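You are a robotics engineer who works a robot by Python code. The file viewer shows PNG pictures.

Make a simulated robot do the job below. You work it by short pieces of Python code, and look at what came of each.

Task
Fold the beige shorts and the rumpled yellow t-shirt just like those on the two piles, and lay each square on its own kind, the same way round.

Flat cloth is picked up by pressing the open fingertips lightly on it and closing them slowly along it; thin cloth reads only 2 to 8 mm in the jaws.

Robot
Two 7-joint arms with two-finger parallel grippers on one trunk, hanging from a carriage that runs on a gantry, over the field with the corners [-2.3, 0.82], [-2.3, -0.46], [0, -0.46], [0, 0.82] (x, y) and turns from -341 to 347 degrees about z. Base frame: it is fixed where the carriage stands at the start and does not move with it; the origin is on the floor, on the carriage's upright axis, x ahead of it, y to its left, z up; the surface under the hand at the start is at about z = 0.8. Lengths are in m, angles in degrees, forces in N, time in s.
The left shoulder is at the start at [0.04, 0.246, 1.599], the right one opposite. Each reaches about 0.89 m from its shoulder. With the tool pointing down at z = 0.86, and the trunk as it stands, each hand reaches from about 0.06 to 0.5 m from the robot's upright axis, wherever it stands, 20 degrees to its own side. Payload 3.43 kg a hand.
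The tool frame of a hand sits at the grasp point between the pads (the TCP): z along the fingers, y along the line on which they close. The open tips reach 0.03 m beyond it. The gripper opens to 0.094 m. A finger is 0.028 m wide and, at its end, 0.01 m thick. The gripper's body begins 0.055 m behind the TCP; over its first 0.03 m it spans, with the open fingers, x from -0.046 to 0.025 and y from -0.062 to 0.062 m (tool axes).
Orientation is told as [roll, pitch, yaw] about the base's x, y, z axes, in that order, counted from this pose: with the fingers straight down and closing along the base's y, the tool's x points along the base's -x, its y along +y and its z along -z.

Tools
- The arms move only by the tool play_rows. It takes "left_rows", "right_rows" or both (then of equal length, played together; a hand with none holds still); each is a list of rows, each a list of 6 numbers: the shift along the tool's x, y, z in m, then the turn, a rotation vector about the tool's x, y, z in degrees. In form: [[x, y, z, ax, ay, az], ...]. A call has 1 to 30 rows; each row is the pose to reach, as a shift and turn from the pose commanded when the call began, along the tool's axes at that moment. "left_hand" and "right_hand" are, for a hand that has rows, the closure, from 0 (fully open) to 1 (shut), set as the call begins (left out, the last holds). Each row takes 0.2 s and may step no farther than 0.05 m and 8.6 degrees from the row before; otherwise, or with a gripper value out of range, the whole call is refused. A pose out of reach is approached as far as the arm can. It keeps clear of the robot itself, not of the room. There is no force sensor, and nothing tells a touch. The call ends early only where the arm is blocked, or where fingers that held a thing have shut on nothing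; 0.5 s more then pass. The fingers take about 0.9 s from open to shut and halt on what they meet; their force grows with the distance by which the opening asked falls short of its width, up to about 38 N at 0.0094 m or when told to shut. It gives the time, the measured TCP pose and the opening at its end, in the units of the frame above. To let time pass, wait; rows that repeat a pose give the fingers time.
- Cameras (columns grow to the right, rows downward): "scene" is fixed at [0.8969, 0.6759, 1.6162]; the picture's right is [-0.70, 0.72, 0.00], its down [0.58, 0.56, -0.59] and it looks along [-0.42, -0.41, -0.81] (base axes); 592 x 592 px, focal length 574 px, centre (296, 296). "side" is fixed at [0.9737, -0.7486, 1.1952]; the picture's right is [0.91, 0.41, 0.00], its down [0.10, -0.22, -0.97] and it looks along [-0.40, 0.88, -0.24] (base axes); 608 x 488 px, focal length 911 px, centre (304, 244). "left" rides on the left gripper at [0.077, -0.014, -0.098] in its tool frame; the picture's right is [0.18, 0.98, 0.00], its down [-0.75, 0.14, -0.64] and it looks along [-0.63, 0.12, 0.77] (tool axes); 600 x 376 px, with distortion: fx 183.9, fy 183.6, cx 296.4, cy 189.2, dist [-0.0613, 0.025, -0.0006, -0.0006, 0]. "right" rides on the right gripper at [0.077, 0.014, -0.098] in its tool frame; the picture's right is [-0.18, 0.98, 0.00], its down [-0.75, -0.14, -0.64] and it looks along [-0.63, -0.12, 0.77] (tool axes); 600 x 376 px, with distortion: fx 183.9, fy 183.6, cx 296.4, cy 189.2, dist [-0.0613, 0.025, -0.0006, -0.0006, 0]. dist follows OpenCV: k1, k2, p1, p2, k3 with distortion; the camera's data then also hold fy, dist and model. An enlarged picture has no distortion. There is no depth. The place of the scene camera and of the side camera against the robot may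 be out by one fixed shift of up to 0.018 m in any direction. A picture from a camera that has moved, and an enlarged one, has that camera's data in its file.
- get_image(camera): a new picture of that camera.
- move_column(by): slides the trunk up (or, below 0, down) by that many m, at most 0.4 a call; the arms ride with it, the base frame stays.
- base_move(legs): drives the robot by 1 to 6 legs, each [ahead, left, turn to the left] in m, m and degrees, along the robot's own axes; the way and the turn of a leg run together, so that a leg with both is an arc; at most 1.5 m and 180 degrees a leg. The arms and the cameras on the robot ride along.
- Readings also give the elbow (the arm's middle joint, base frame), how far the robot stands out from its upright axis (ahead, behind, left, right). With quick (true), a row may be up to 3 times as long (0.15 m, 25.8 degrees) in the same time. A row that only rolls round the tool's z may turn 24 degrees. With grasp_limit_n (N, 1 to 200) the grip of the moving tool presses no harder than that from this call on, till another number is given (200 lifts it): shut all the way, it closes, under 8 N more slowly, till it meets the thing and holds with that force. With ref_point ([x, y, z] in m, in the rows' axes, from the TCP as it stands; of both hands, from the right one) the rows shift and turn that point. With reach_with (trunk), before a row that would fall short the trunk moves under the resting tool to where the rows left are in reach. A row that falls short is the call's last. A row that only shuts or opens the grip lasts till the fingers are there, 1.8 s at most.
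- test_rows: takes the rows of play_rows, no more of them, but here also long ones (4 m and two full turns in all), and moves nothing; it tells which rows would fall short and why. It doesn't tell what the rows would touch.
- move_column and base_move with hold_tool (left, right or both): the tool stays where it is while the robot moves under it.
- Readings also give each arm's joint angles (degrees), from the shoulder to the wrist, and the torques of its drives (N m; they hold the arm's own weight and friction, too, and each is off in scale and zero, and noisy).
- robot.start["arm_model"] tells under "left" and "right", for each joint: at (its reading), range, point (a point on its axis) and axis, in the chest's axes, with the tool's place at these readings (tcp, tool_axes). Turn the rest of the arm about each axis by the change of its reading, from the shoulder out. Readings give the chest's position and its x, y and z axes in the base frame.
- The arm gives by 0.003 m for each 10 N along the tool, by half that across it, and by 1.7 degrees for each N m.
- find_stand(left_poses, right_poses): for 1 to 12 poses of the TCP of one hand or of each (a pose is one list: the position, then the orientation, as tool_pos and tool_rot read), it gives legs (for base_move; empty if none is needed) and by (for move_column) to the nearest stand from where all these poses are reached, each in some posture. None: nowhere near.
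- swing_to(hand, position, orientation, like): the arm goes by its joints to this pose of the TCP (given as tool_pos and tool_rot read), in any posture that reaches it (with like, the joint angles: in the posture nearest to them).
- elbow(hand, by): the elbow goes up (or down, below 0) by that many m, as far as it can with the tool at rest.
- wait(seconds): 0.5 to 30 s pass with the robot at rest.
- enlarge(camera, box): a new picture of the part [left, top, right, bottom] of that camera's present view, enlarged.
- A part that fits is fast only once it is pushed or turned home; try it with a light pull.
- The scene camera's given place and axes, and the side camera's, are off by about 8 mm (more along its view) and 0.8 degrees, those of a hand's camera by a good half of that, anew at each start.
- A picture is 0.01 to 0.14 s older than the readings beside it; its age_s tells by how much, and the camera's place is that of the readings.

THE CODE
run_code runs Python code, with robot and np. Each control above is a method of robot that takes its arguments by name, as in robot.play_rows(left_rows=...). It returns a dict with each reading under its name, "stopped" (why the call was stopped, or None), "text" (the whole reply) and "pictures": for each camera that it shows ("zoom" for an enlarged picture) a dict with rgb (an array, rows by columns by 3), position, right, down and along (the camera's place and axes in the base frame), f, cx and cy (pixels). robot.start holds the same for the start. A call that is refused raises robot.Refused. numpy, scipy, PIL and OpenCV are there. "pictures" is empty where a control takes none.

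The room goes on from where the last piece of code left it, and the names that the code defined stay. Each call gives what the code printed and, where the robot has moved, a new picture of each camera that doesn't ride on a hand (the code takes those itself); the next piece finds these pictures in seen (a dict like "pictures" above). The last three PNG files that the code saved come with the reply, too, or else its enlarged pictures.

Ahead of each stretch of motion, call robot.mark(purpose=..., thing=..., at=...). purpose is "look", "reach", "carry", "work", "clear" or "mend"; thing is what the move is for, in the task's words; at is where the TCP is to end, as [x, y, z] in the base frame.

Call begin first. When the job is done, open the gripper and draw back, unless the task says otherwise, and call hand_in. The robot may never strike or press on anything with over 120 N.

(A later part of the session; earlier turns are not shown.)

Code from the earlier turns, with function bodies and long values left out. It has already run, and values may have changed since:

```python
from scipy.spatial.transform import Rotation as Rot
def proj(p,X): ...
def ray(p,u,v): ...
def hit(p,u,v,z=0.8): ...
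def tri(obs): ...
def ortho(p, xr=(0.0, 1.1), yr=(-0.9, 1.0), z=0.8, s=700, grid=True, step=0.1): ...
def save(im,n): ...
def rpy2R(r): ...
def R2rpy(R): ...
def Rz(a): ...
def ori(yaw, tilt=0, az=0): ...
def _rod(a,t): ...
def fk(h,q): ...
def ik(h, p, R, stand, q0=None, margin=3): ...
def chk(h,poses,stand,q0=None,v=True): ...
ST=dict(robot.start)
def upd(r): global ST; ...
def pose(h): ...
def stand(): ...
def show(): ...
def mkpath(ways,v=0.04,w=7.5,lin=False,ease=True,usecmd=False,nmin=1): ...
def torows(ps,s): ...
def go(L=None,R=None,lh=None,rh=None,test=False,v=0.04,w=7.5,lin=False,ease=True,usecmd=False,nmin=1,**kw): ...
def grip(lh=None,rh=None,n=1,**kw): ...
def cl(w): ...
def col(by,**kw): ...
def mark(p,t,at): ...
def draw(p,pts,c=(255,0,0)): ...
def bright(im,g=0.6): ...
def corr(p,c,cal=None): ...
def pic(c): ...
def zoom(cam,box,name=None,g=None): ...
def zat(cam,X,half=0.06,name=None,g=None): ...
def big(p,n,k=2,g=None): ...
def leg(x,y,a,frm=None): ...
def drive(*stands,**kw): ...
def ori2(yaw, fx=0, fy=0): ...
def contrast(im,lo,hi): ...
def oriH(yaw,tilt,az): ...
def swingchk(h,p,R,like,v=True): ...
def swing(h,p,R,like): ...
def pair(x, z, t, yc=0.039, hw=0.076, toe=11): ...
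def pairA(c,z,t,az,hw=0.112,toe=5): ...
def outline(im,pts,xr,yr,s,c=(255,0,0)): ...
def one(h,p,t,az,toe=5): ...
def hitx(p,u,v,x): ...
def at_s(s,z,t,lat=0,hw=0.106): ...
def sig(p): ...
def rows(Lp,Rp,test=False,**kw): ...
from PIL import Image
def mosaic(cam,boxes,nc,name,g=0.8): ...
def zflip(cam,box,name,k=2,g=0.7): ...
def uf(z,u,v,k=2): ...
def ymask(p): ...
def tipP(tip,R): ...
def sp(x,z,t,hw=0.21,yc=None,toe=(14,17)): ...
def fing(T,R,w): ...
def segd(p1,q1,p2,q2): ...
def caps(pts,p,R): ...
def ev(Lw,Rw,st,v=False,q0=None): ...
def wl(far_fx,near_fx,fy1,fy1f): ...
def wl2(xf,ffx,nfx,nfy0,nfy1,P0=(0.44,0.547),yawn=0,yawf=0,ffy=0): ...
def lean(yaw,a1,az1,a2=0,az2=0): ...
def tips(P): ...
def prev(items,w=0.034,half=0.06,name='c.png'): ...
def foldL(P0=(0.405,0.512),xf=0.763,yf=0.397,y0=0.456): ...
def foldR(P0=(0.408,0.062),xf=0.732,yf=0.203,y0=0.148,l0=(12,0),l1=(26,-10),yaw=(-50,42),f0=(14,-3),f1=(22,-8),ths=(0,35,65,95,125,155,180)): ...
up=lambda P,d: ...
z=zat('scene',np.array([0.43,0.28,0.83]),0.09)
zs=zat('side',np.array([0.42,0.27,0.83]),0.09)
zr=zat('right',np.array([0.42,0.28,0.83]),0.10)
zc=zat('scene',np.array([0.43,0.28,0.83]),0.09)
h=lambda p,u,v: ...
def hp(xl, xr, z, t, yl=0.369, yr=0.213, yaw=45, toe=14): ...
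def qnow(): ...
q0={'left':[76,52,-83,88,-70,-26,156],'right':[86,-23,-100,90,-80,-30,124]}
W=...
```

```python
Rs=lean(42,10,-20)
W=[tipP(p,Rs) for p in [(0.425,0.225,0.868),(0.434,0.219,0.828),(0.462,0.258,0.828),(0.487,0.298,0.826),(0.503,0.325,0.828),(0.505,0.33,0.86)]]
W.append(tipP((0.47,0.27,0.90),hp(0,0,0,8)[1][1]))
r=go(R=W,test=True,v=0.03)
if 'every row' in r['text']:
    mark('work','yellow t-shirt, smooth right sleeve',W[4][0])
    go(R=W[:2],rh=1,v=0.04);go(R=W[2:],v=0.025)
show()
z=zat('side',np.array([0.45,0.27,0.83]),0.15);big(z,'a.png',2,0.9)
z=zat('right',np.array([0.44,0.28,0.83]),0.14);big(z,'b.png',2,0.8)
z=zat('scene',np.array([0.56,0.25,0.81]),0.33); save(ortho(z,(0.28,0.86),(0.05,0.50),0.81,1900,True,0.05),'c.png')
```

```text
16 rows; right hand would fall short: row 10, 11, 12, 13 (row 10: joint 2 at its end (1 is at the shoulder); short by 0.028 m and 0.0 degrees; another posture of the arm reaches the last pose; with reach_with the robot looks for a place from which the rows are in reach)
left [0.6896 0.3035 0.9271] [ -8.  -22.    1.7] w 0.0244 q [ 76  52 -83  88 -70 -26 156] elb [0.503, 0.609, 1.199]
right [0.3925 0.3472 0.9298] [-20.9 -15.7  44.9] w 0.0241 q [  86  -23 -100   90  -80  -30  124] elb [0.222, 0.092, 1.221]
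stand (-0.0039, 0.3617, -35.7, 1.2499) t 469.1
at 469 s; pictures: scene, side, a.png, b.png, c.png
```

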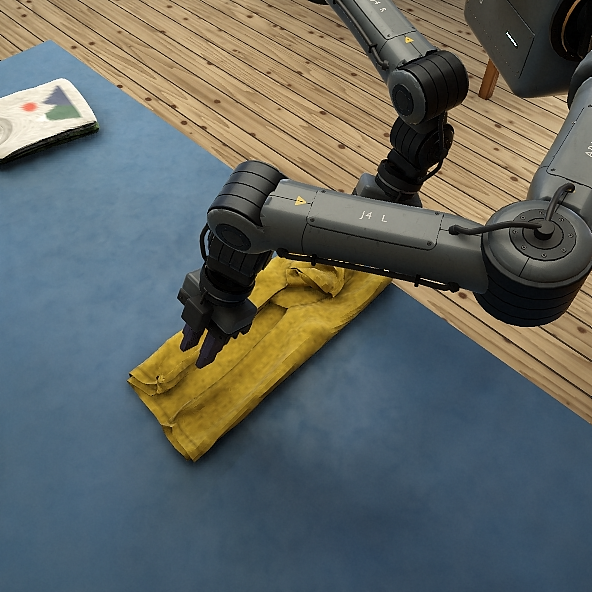

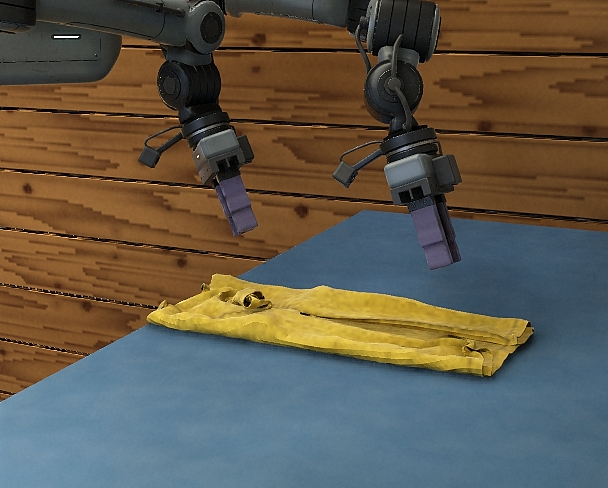

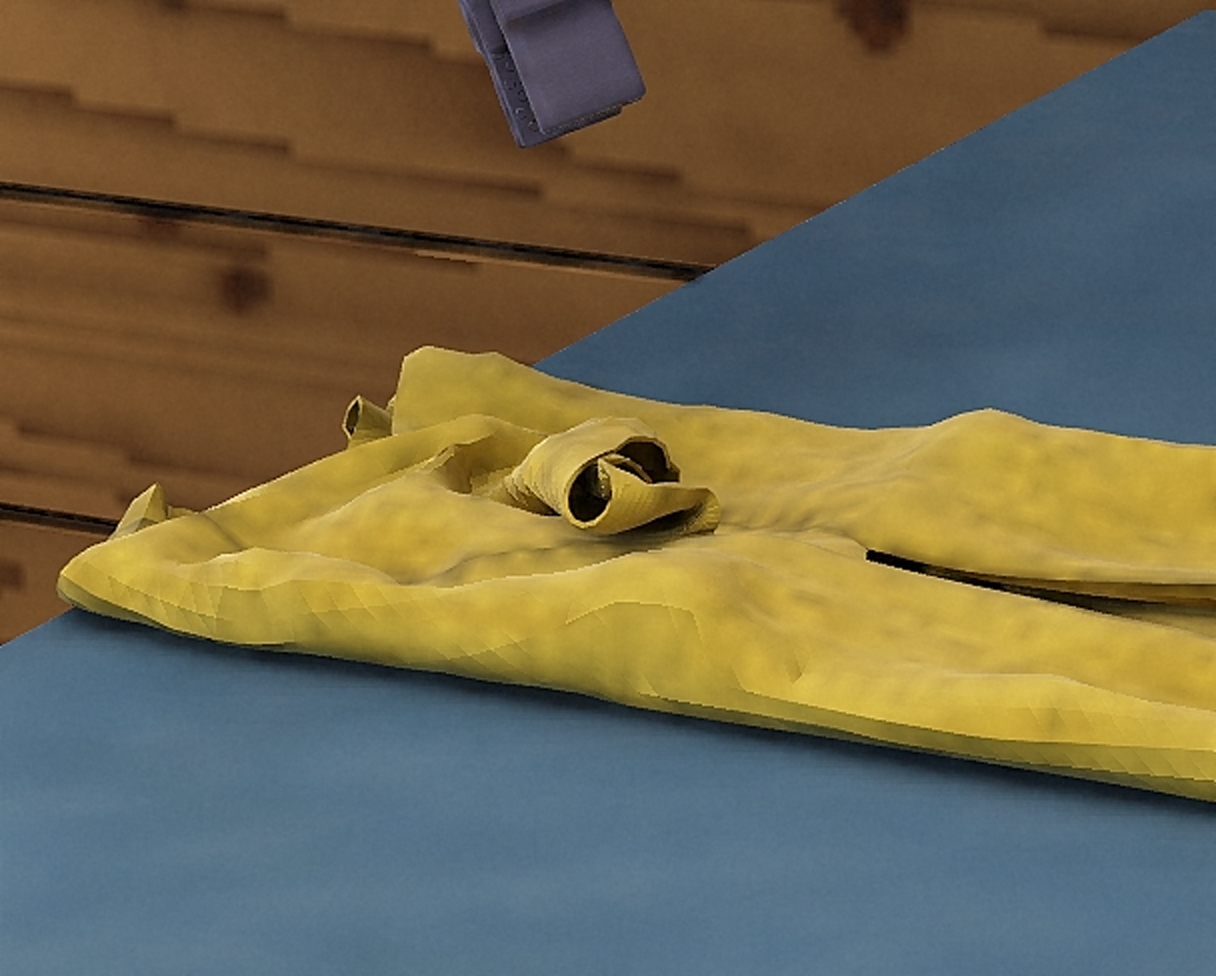

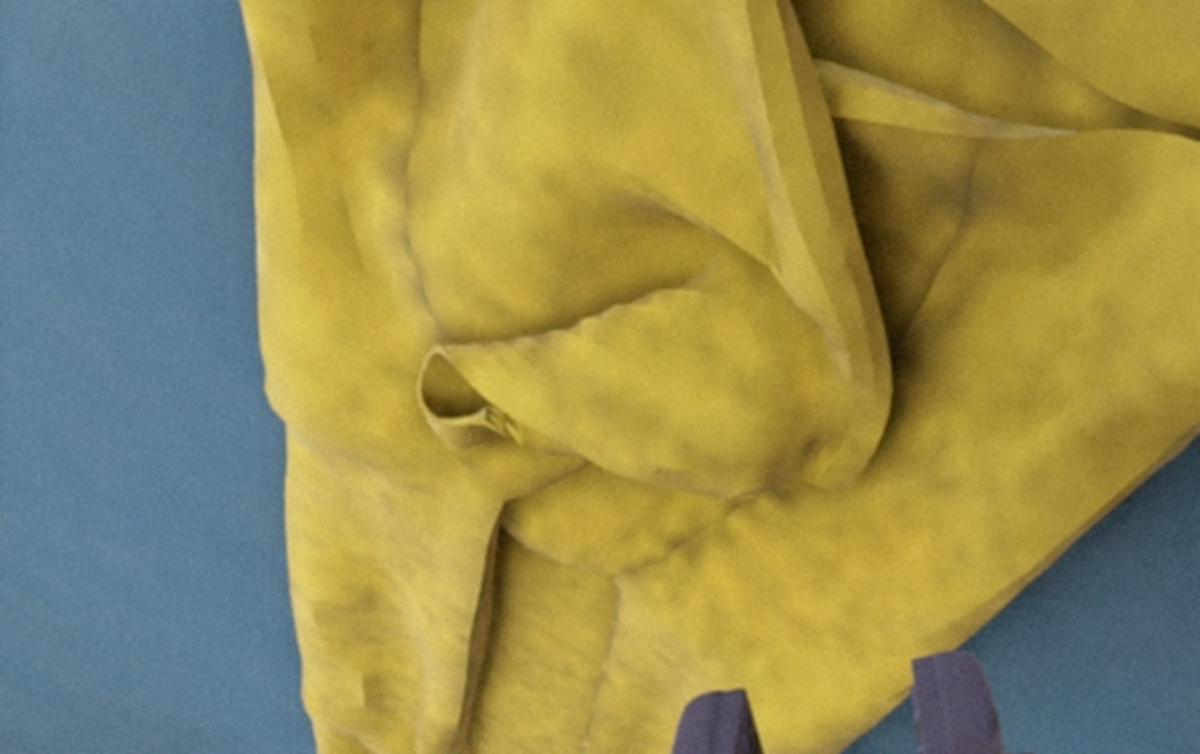

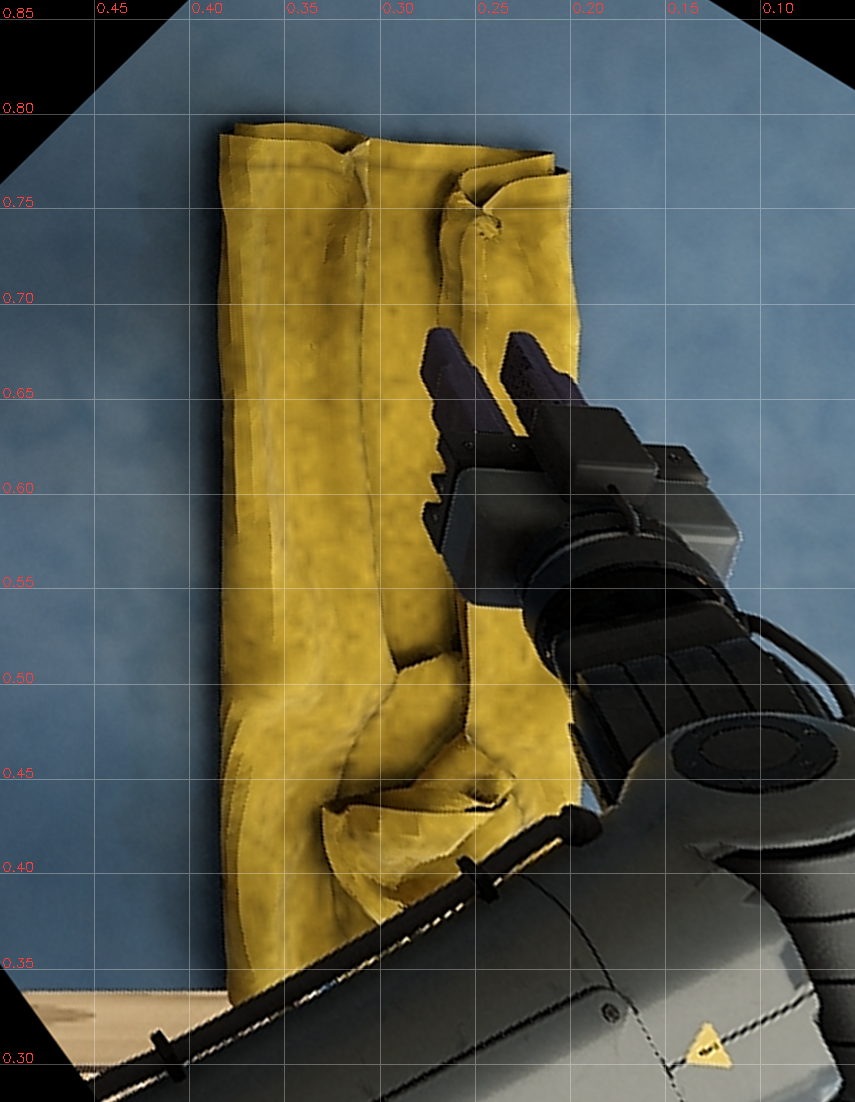

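```python
qn=lambda:{h:list(ST[h+'_joint angles']) for h in ('left','right')}
sts=[(-0.004,0.362-0.07*s,-35.7*(1-s),1.25) for s in np.linspace(0,1,5)]
e=ev([pose('left')]*5,[pose('right')]*5,sts,q0=qn(),v=True);print(e)
if e[0]<0.003:
    mark('reach','yellow t-shirt',pose('right')[0])
    r=drive((-0.004,0.291,0),hold_tool='both');print(r['stopped']);show()
```

```text
left [0.69  0.304 0.927] [ 76  52 -83  88 -70 -26 156] 0.000 [0.5  0.61 1.2 ]
right [0.392 0.347 0.93 ] [ 82 -20 -97  90 -81 -33 121] 0.005 [0.22 0.08 1.2 ]
  clear 0.131
left [0.69  0.304 0.927] [ 78  40 -84  80 -69 -25 150] 0.000 [0.47 0.6  1.2 ]
right [0.392 0.347 0.93 ] [  89  -19 -102   93  -81  -28  134] 0.000 [0.26 0.09 1.24]
  clear 0.131
left [0.69  0.304 0.927] [ 80  29 -85  70 -67 -23 144] 0.000 [0.44 0.58 1.2 ]
right [0.392 0.347 0.93 ] [  92  -15 -105   97  -81  -25  144] 0.000 [0.3  0.1  1.25]
  clear 0.126
left [0.69  0.304 0.927] [ 81  16 -87  59 -65 -19 136] 0.000 [0.41 0.56 1.2 ]
right [0.392 0.347 0.93 ] [  96  -12 -108  101  -81  -22  153] 0.000 [0.33 0.11 1.27]
  clear 0.110
left [0.69  0.304 0.927] [ 82   2 -89  44 -62 -14 128] 0.000 [0.37 0.52 1.2 ]
right [0.392 0.347 0.93 ] [  98   -8 -111  105  -81  -19  162] 0.000 [0.37 0.12 1.29]
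  clear 0.075
(np.float64(0.008965117923044682), np.float64(0.07482345705042276), np.float64(3.0000000000000036))
at 469 s; pictures: none, as the robot has not moved
```

```python
Rs=hp(0,0,0,8,toe=6)[1][1]
W=[tipP(p,Rs) for p in [(0.425,0.222,0.868),(0.434,0.219,0.828),(0.462,0.258,0.828),(0.487,0.298,0.826),(0.503,0.325,0.828),(0.503,0.33,0.86)]]
r=go(R=W[:1],test=True)
if 'every row' in r['text']:
    mark('reach','yellow t-shirt, right sleeve',W[0][0])
    go(R=W[:1],rh=1)
    r=drive((-0.004,0.291,0),hold_tool='right');print(r['stopped']);show()
    r=go(R=W[1:],test=True,v=0.025)
z=zat('scene',np.array([0.56,0.25,0.81]),0.33); save(ortho(z,(0.28,0.86),(0.05,0.50),0.81,1900,True,0.05),'c.png')
```

```text
5 rows; every row is in reach
stand (-0.0022, 0.2862, -0.6, 1.2489)
None
left [0.5969 0.6399 0.9262] [ -7.9 -21.9  36.7] w 0.0244 q [ 76  52 -83  88 -71 -26 156] elb [0.269, 0.783, 1.198]
right [0.4196 0.2139 0.897 ] [ -1.7 -10.1  45.1] w 0.0 q [  84   28 -100  112  -73  -16  126] elb [0.345, -0.091, 1.214]
stand (-0.0022, 0.2862, -0.6, 1.2489) t 476.0
10 rows; every row is in reach
at 476 s; pictures: scene, side, c.png
```

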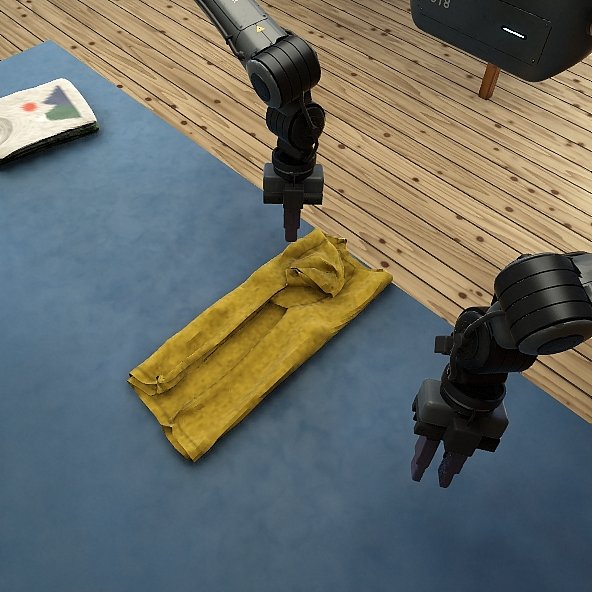

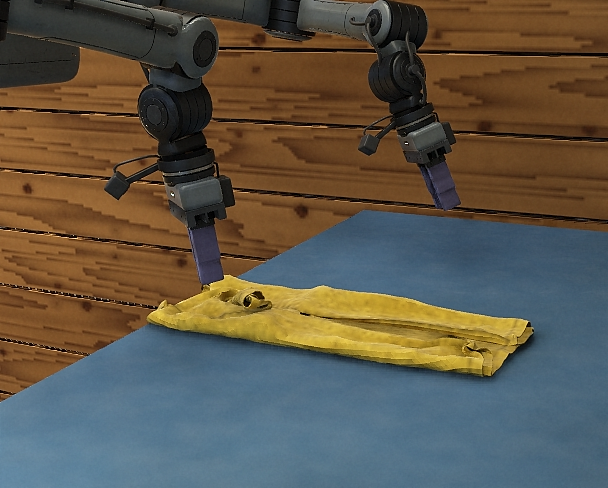

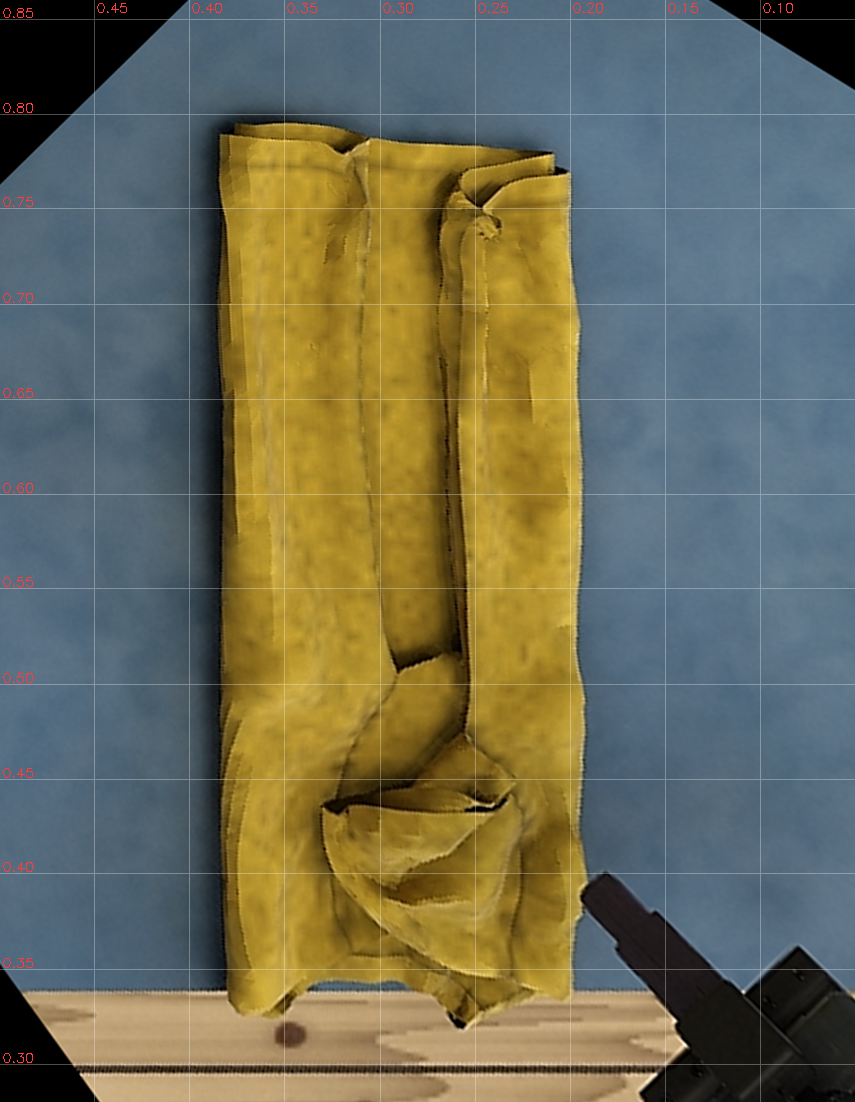

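```python
mark('work','yellow t-shirt, smooth right sleeve',W[4][0])
go(R=W[1:]+[tipP((0.46,0.27,0.885),Rs)],v=0.025);show()
z=zat('side',np.array([0.45,0.27,0.83]),0.15);big(z,'a.png',2,0.9)
z=zat('right',np.array([0.45,0.28,0.83]),0.14);big(z,'b.png',2,0.8)
z=zat('scene',np.array([0.56,0.25,0.81]),0.33); save(ortho(z,(0.28,0.86),(0.05,0.50),0.81,1900,True,0.05),'c.png')
```

```text
left [0.597  0.6399 0.9261] [ -7.9 -21.9  36.7] w 0.0244 q [ 76  52 -83  88 -70 -26 156] elb [0.269, 0.783, 1.199]
right [0.4554 0.2668 0.9142] [ -1.7 -10.   45.7] w 0.0 q [  88   18 -101  100  -72  -11  125] elb [0.365, -0.035, 1.233]
stand (-0.0021, 0.2862, -0.6, 1.2508) t 479.1
at 479 s; pictures: scene, side, a.png, b.png, c.png
```

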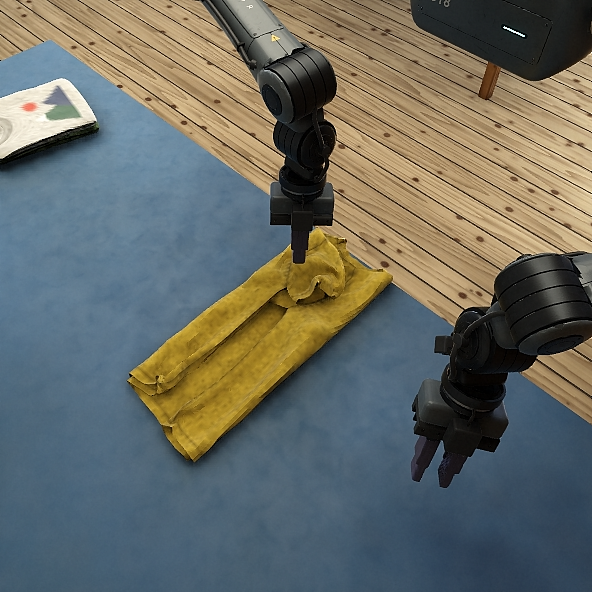

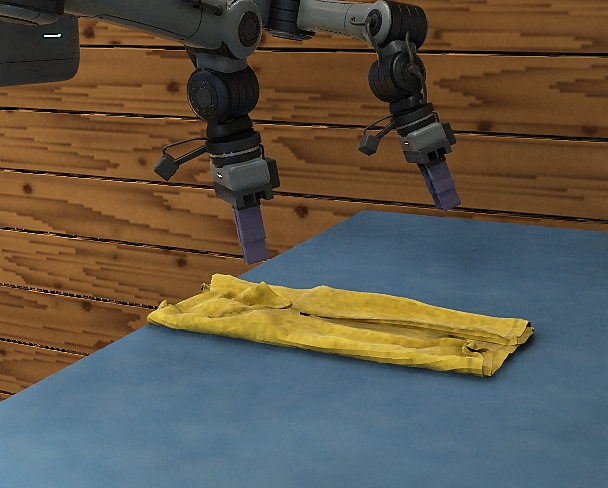

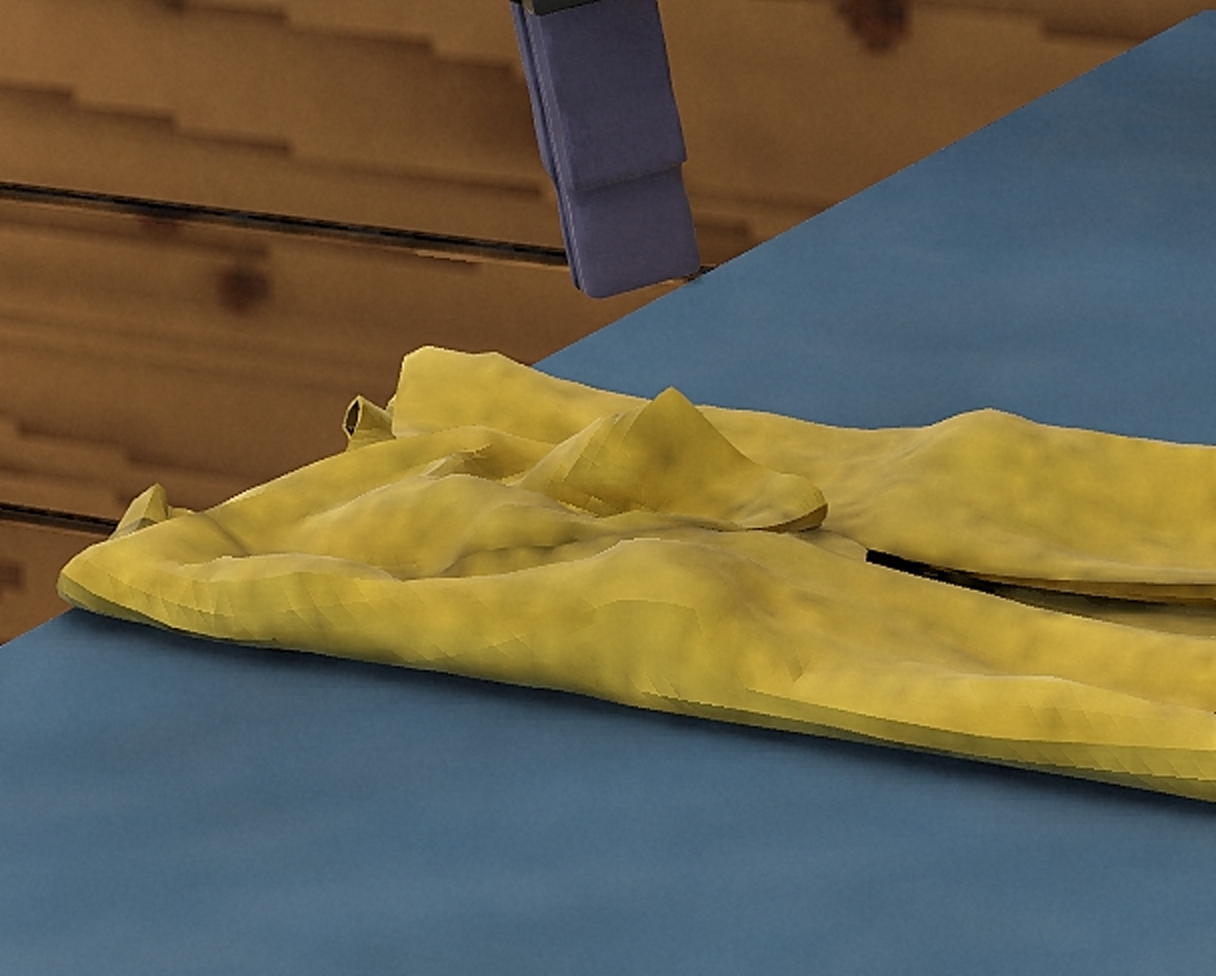

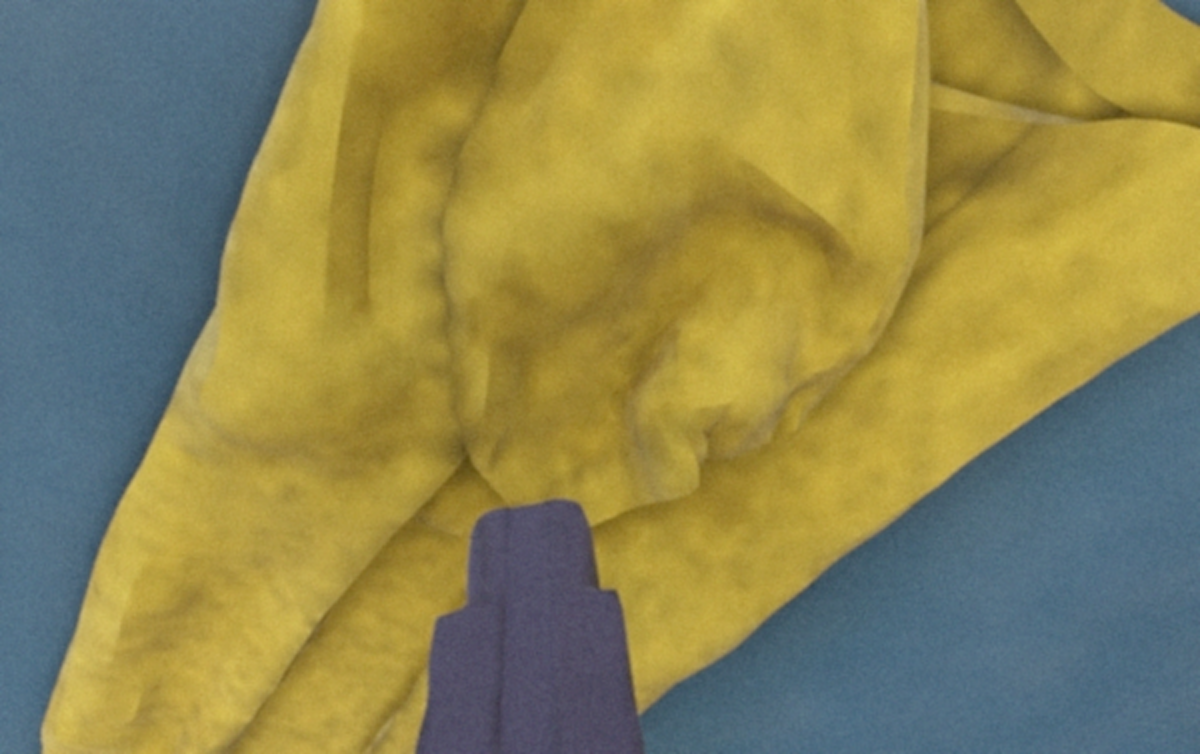

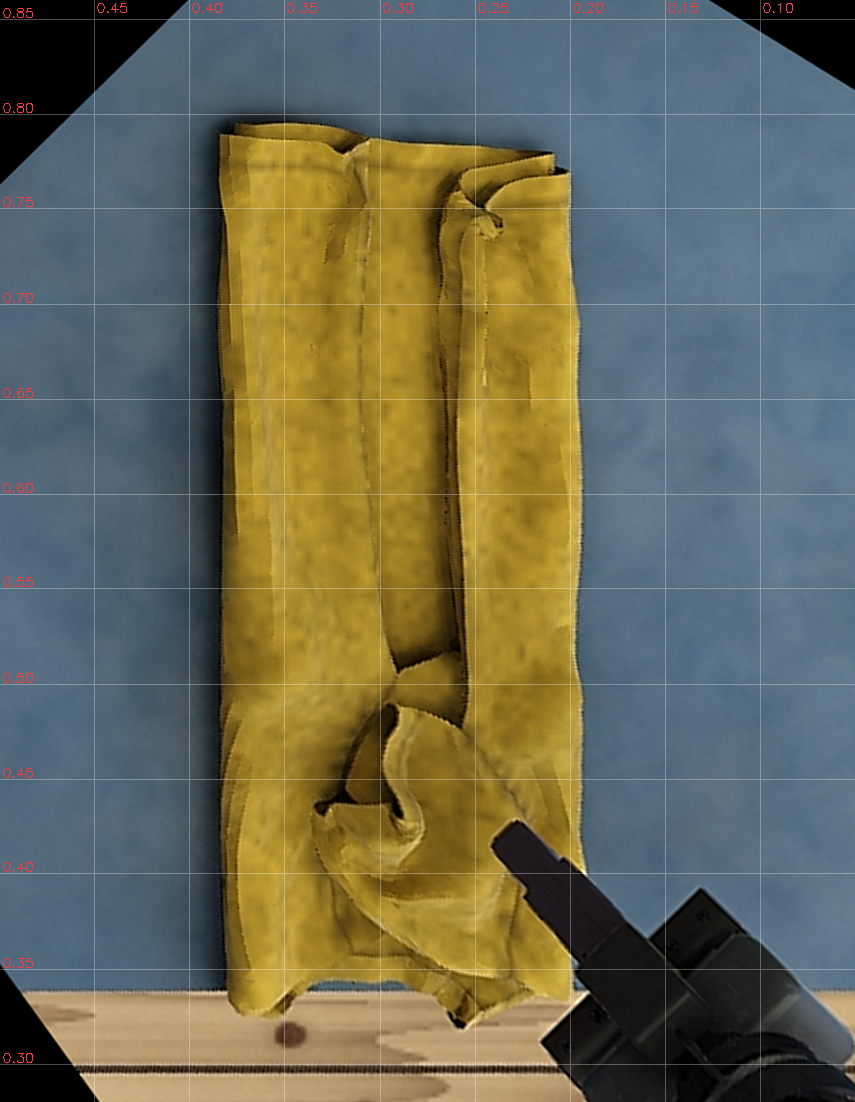

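```python
W=[tipP(p,Rs) for p in [(0.458,0.283,0.85),(0.452,0.293,0.830),(0.43,0.328,0.823),(0.412,0.352,0.823),(0.408,0.35,0.86)]]
H=hp(0.412,0.412,0.85,6,yl=0.362,yr=0.217,toe=13)
r=go(R=W,test=True,v=0.025)
if 'every row' in r['text']:
    mark('work','yellow t-shirt, smooth right sleeve',W[3][0])
    go(R=W,v=0.025)
    Lw=[tipP((0.50,0.50,0.89),lean(-5,12,-40)),H[0]];Rw=[up(H[1],0.015),H[1]]
    r=go(Lw,Rw,test=True)
    if 'every row' in r['text']:
        mark('reach','yellow t-shirt, shoulders',H[0][0])
        go(Lw,Rw,lh=1)
show()
z=zat('side',np.array([0.45,0.27,0.83]),0.15);big(z,'a.png',2,0.9)
P=hp(0.412,0.412,0.8065,6,yl=0.362,yr=0.217,toe=13)
prev([('left',P[0]),('right',P[1])],0.0,0.10,'b.png')
```

```text
8 rows; every row is in reach
13 rows; every row is in reach
left [0.4087 0.3682 0.8785] [ -4.8 -13.2 -45.1] w 0.0 q [ 75  36 -93 114 -70 -18 118] elb [0.326, 0.704, 1.172]
right [0.4087 0.21   0.8788] [  4.7 -13.2  44.8] w 0.0 q [  85   33 -106  114  -61  -14  121] elb [0.332, -0.118, 1.217]
stand (-0.0021, 0.2862, -0.6, 1.2496) t 484.1
at 484 s; pictures: scene, side, a.png, b.png
```

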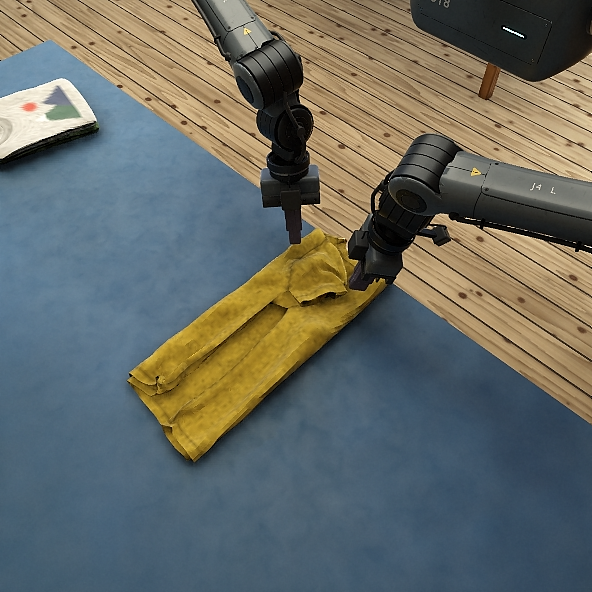

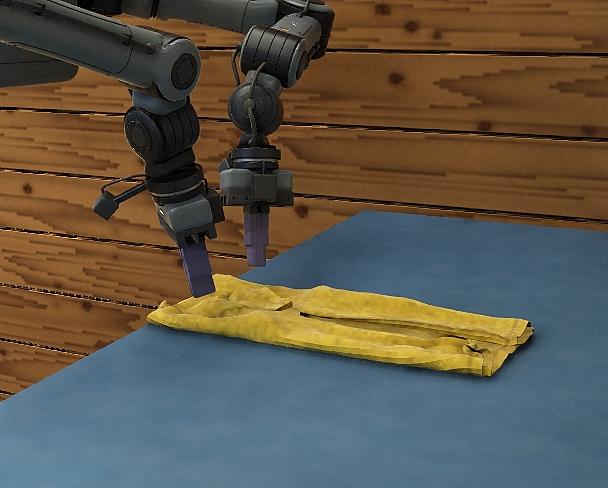

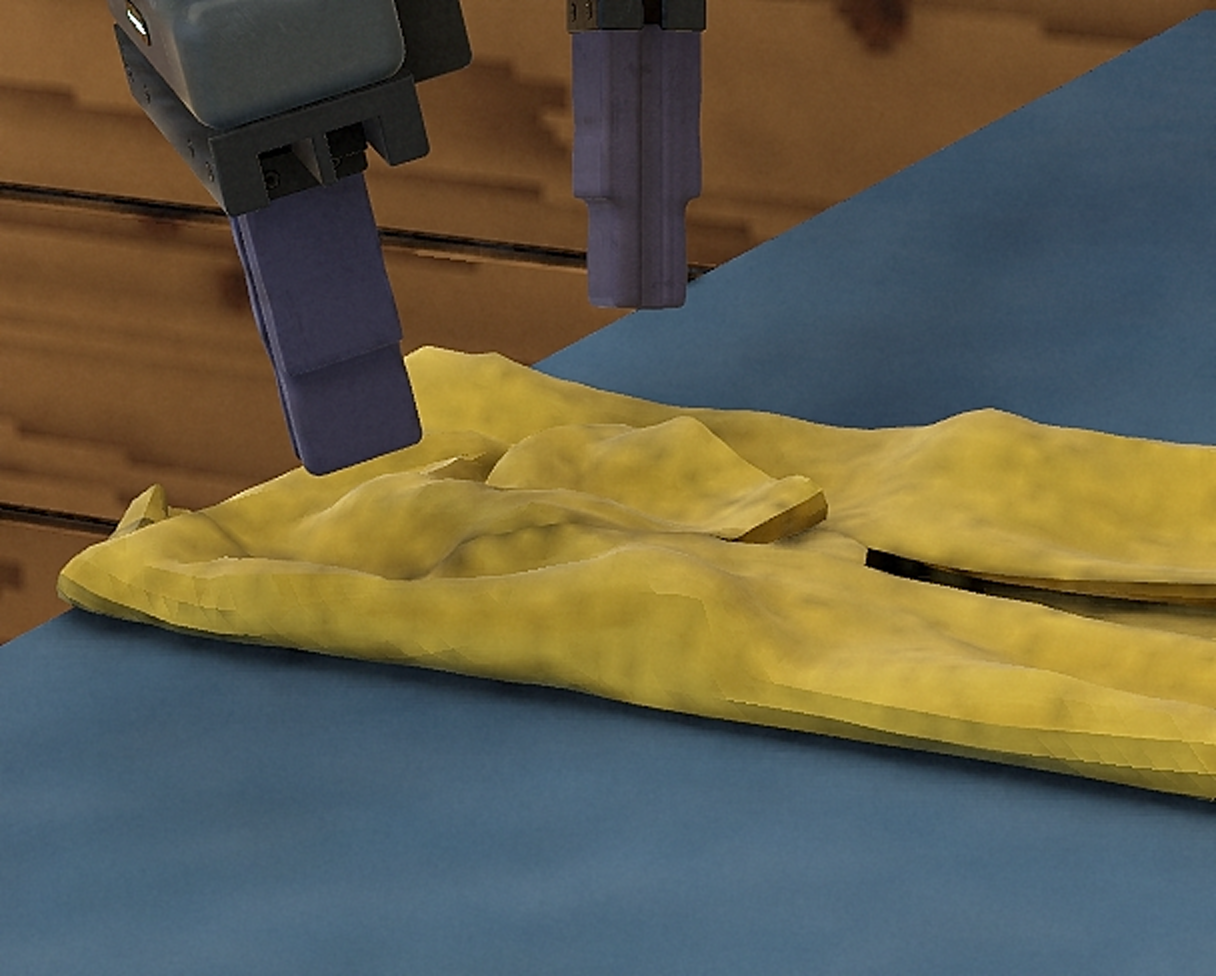

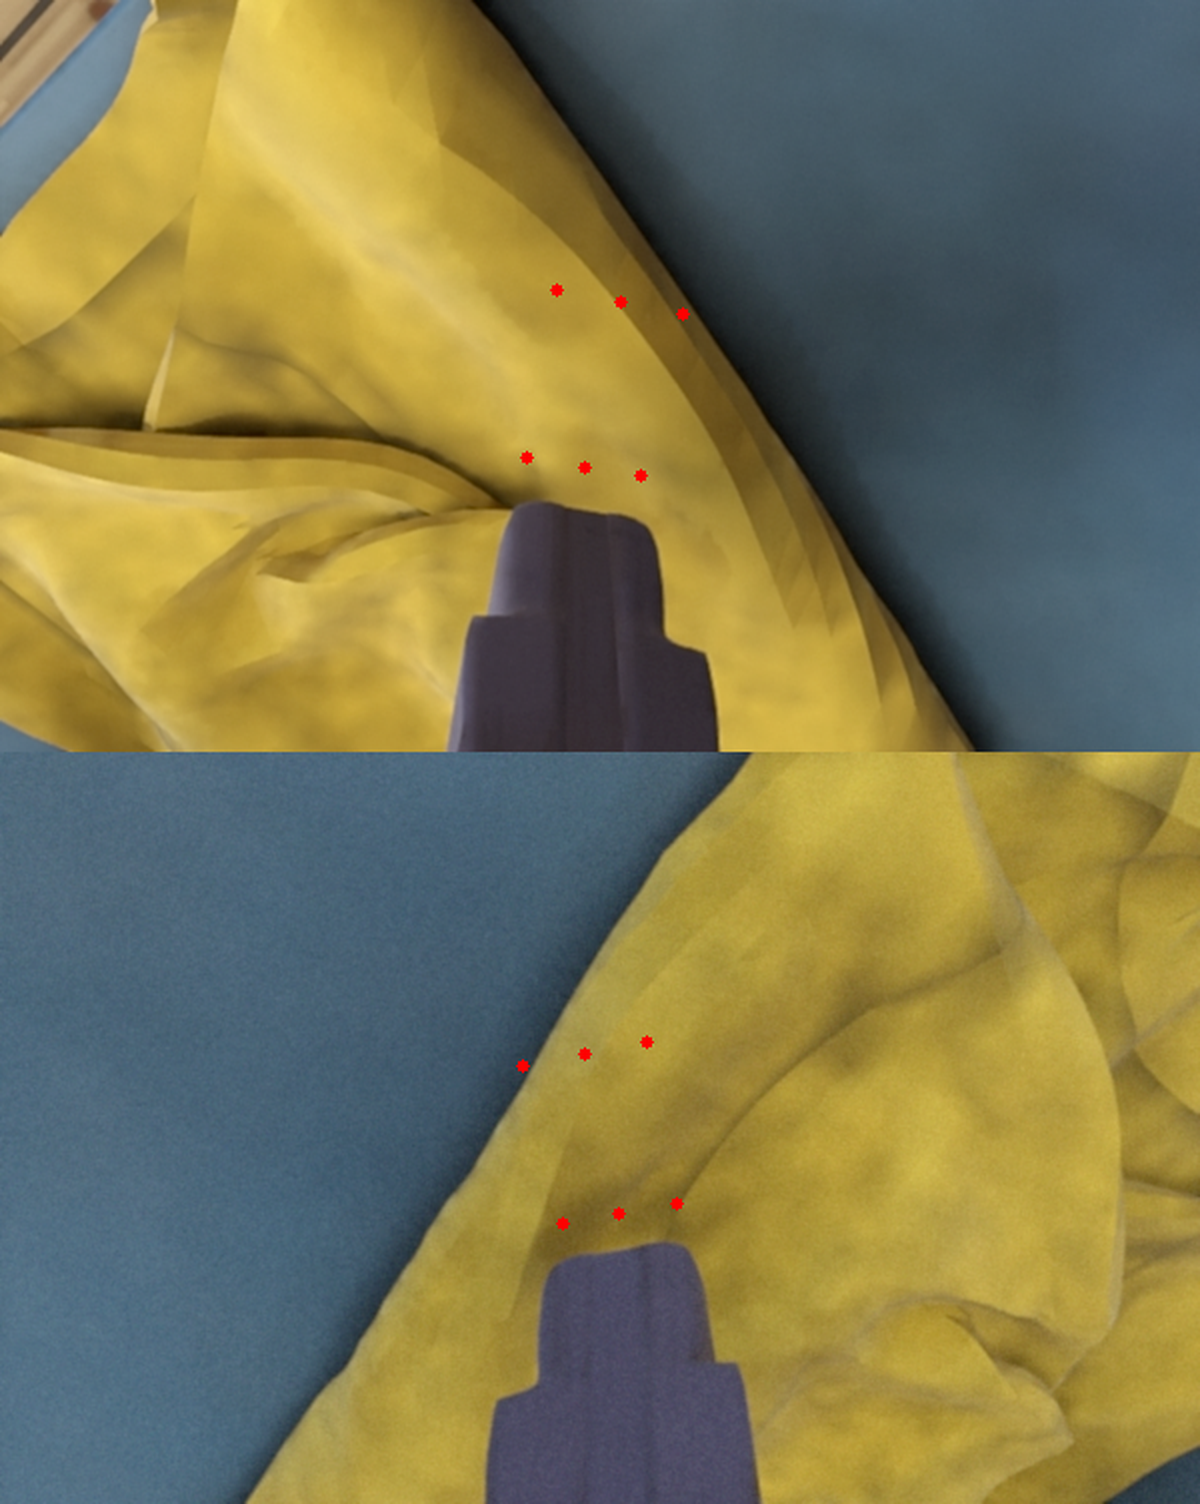

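```python
A=hp(0.412,0.412,0.8072,5,yl=0.360,yr=0.221,toe=13);B=hp(0.374,0.368,0.8072,5,yl=0.360,yr=0.221,toe=13)
r=go([A[0],B[0]],[A[1],B[1]],test=True,v=0.02)
if 'every row' in r['text']:
    mark('work','yellow t-shirt, slide to the table edge',B[0][0])
    go([A[0]],[A[1]],v=0.02);print(pose('left')[0]-A[0][0],pose('right')[0]-A[1][0])
    go([B[0]],[B[1]],v=0.012,usecmd=True)
show()
z=zat('side',np.array([0.5,0.27,0.83]),0.28);big(z,'a.png',2,0.9)
z=zat('scene',np.array([0.53,0.29,0.81]),0.33); save(ortho(z,(0.24,0.84),(0.1,0.50),0.81,1900,True,0.05),'b.png')
```

```text
6 rows; every row is in reach
[0.0002 0.0006 0.0011] [-0.0001  0.0005  0.0007]
left [0.3723 0.3668 0.837 ] [ -5.8 -13.2 -44.8] w 0.0 q [ 69  36 -95 116 -66 -24 117] elb [0.314, 0.709, 1.143]
right [0.3657 0.2144 0.8374] [  5.7 -12.6  45.1] w 0.0 q [  80   32 -109  116  -57  -20  121] elb [0.329, -0.116, 1.188]
stand (-0.0021, 0.2862, -0.6, 1.2489) t 486.7
at 487 s; pictures: scene, side, a.png, b.png
```

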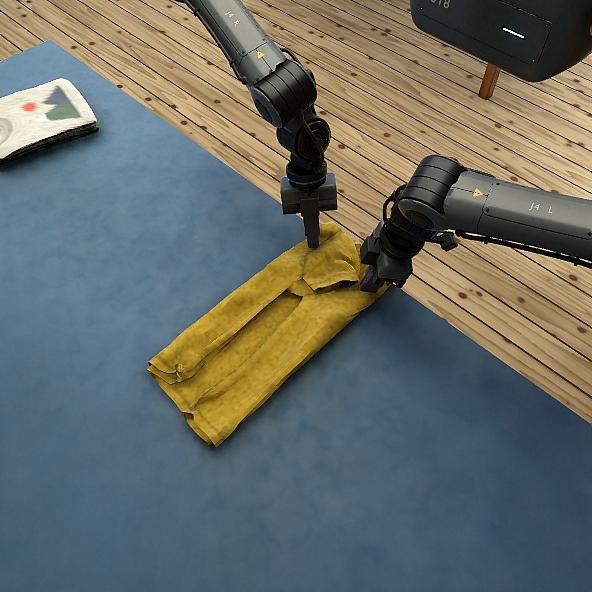

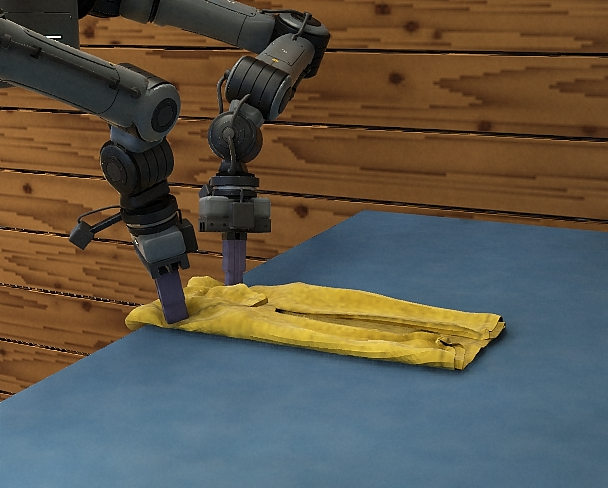

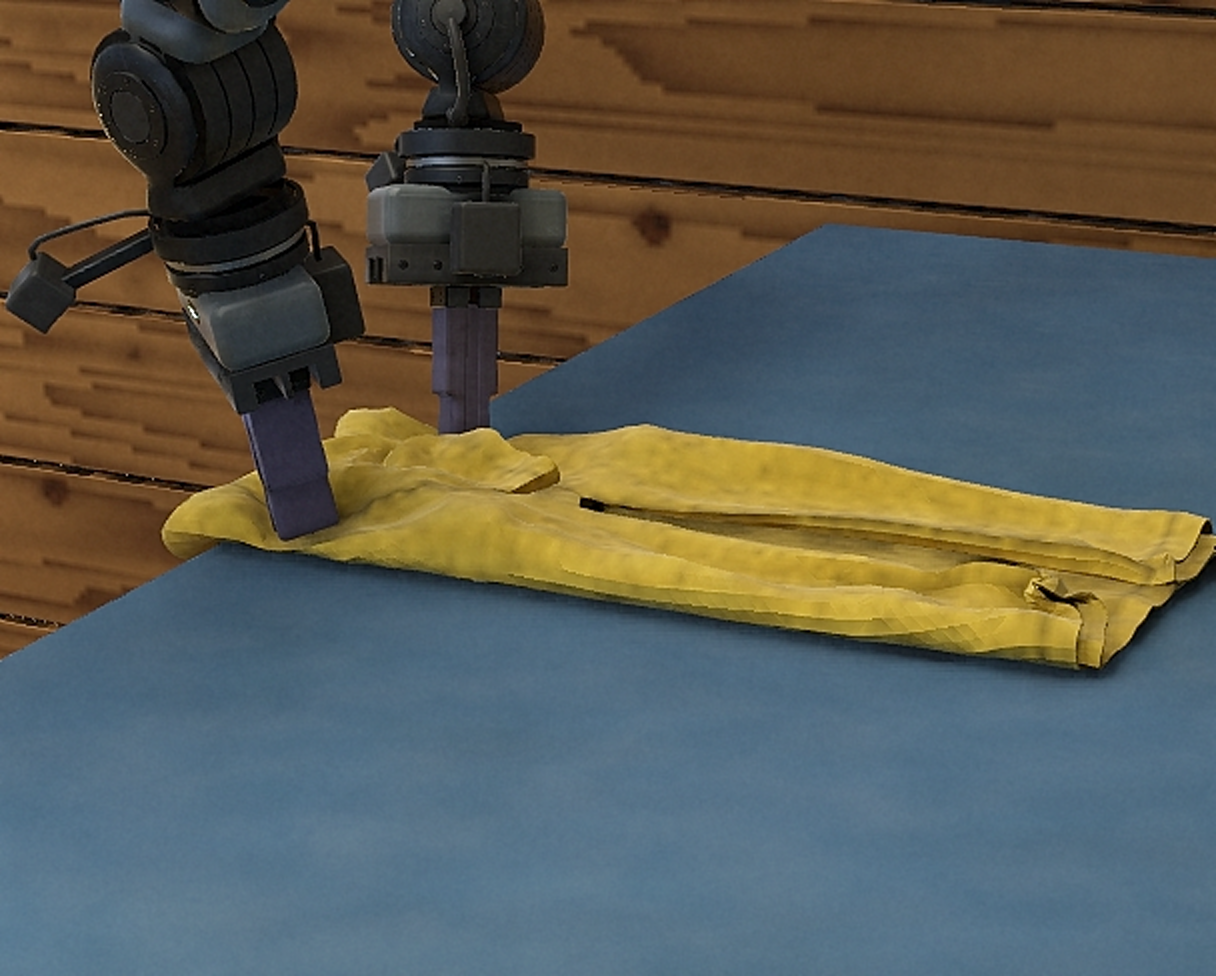

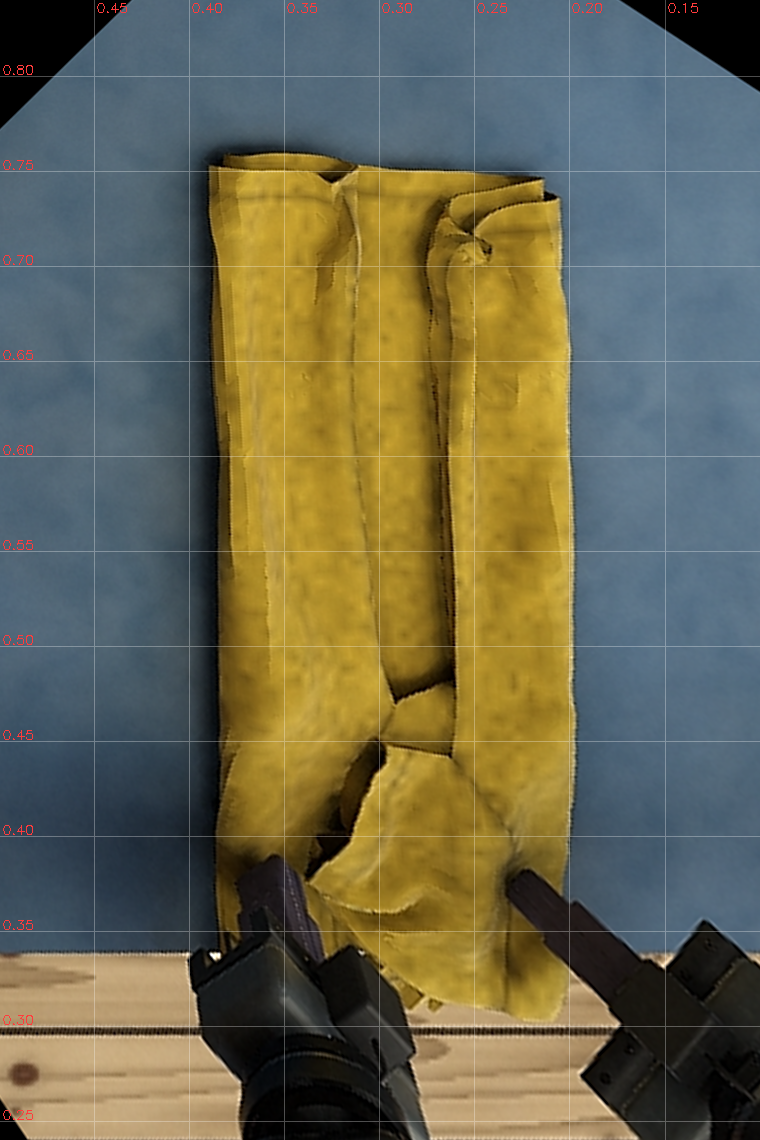

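```python
def hem(z,t=15,toe=14,d=0): return hp(0.740-d,0.727-d,z,t,yl=0.372-d,yr=0.218+d,toe=toe)
for t in (14,15,16,17):
    P=[hp(0.378,0.374,0.85,6,yl=0.362,yr=0.219,toe=13),hp(0.55,0.545,0.875,11),hem(0.84,t),hem(0.8055,t),hem(0.8055,t,d=0.005)]
    r=go([p[0] for p in P],[p[1] for p in P],test=True)
a_=[pic(c)['rgb'] for c in ('left','right')];Image.fromarray(np.vstack(a_)).resize((1200,1504),Image.LANCZOS).save('c.png')
```

```text
13 rows; every row is in reach
13 rows; every row is in reach
13 rows; every row is in reach
13 rows; every row is in reach
at 488 s; pictures: scene, side, c.png
```

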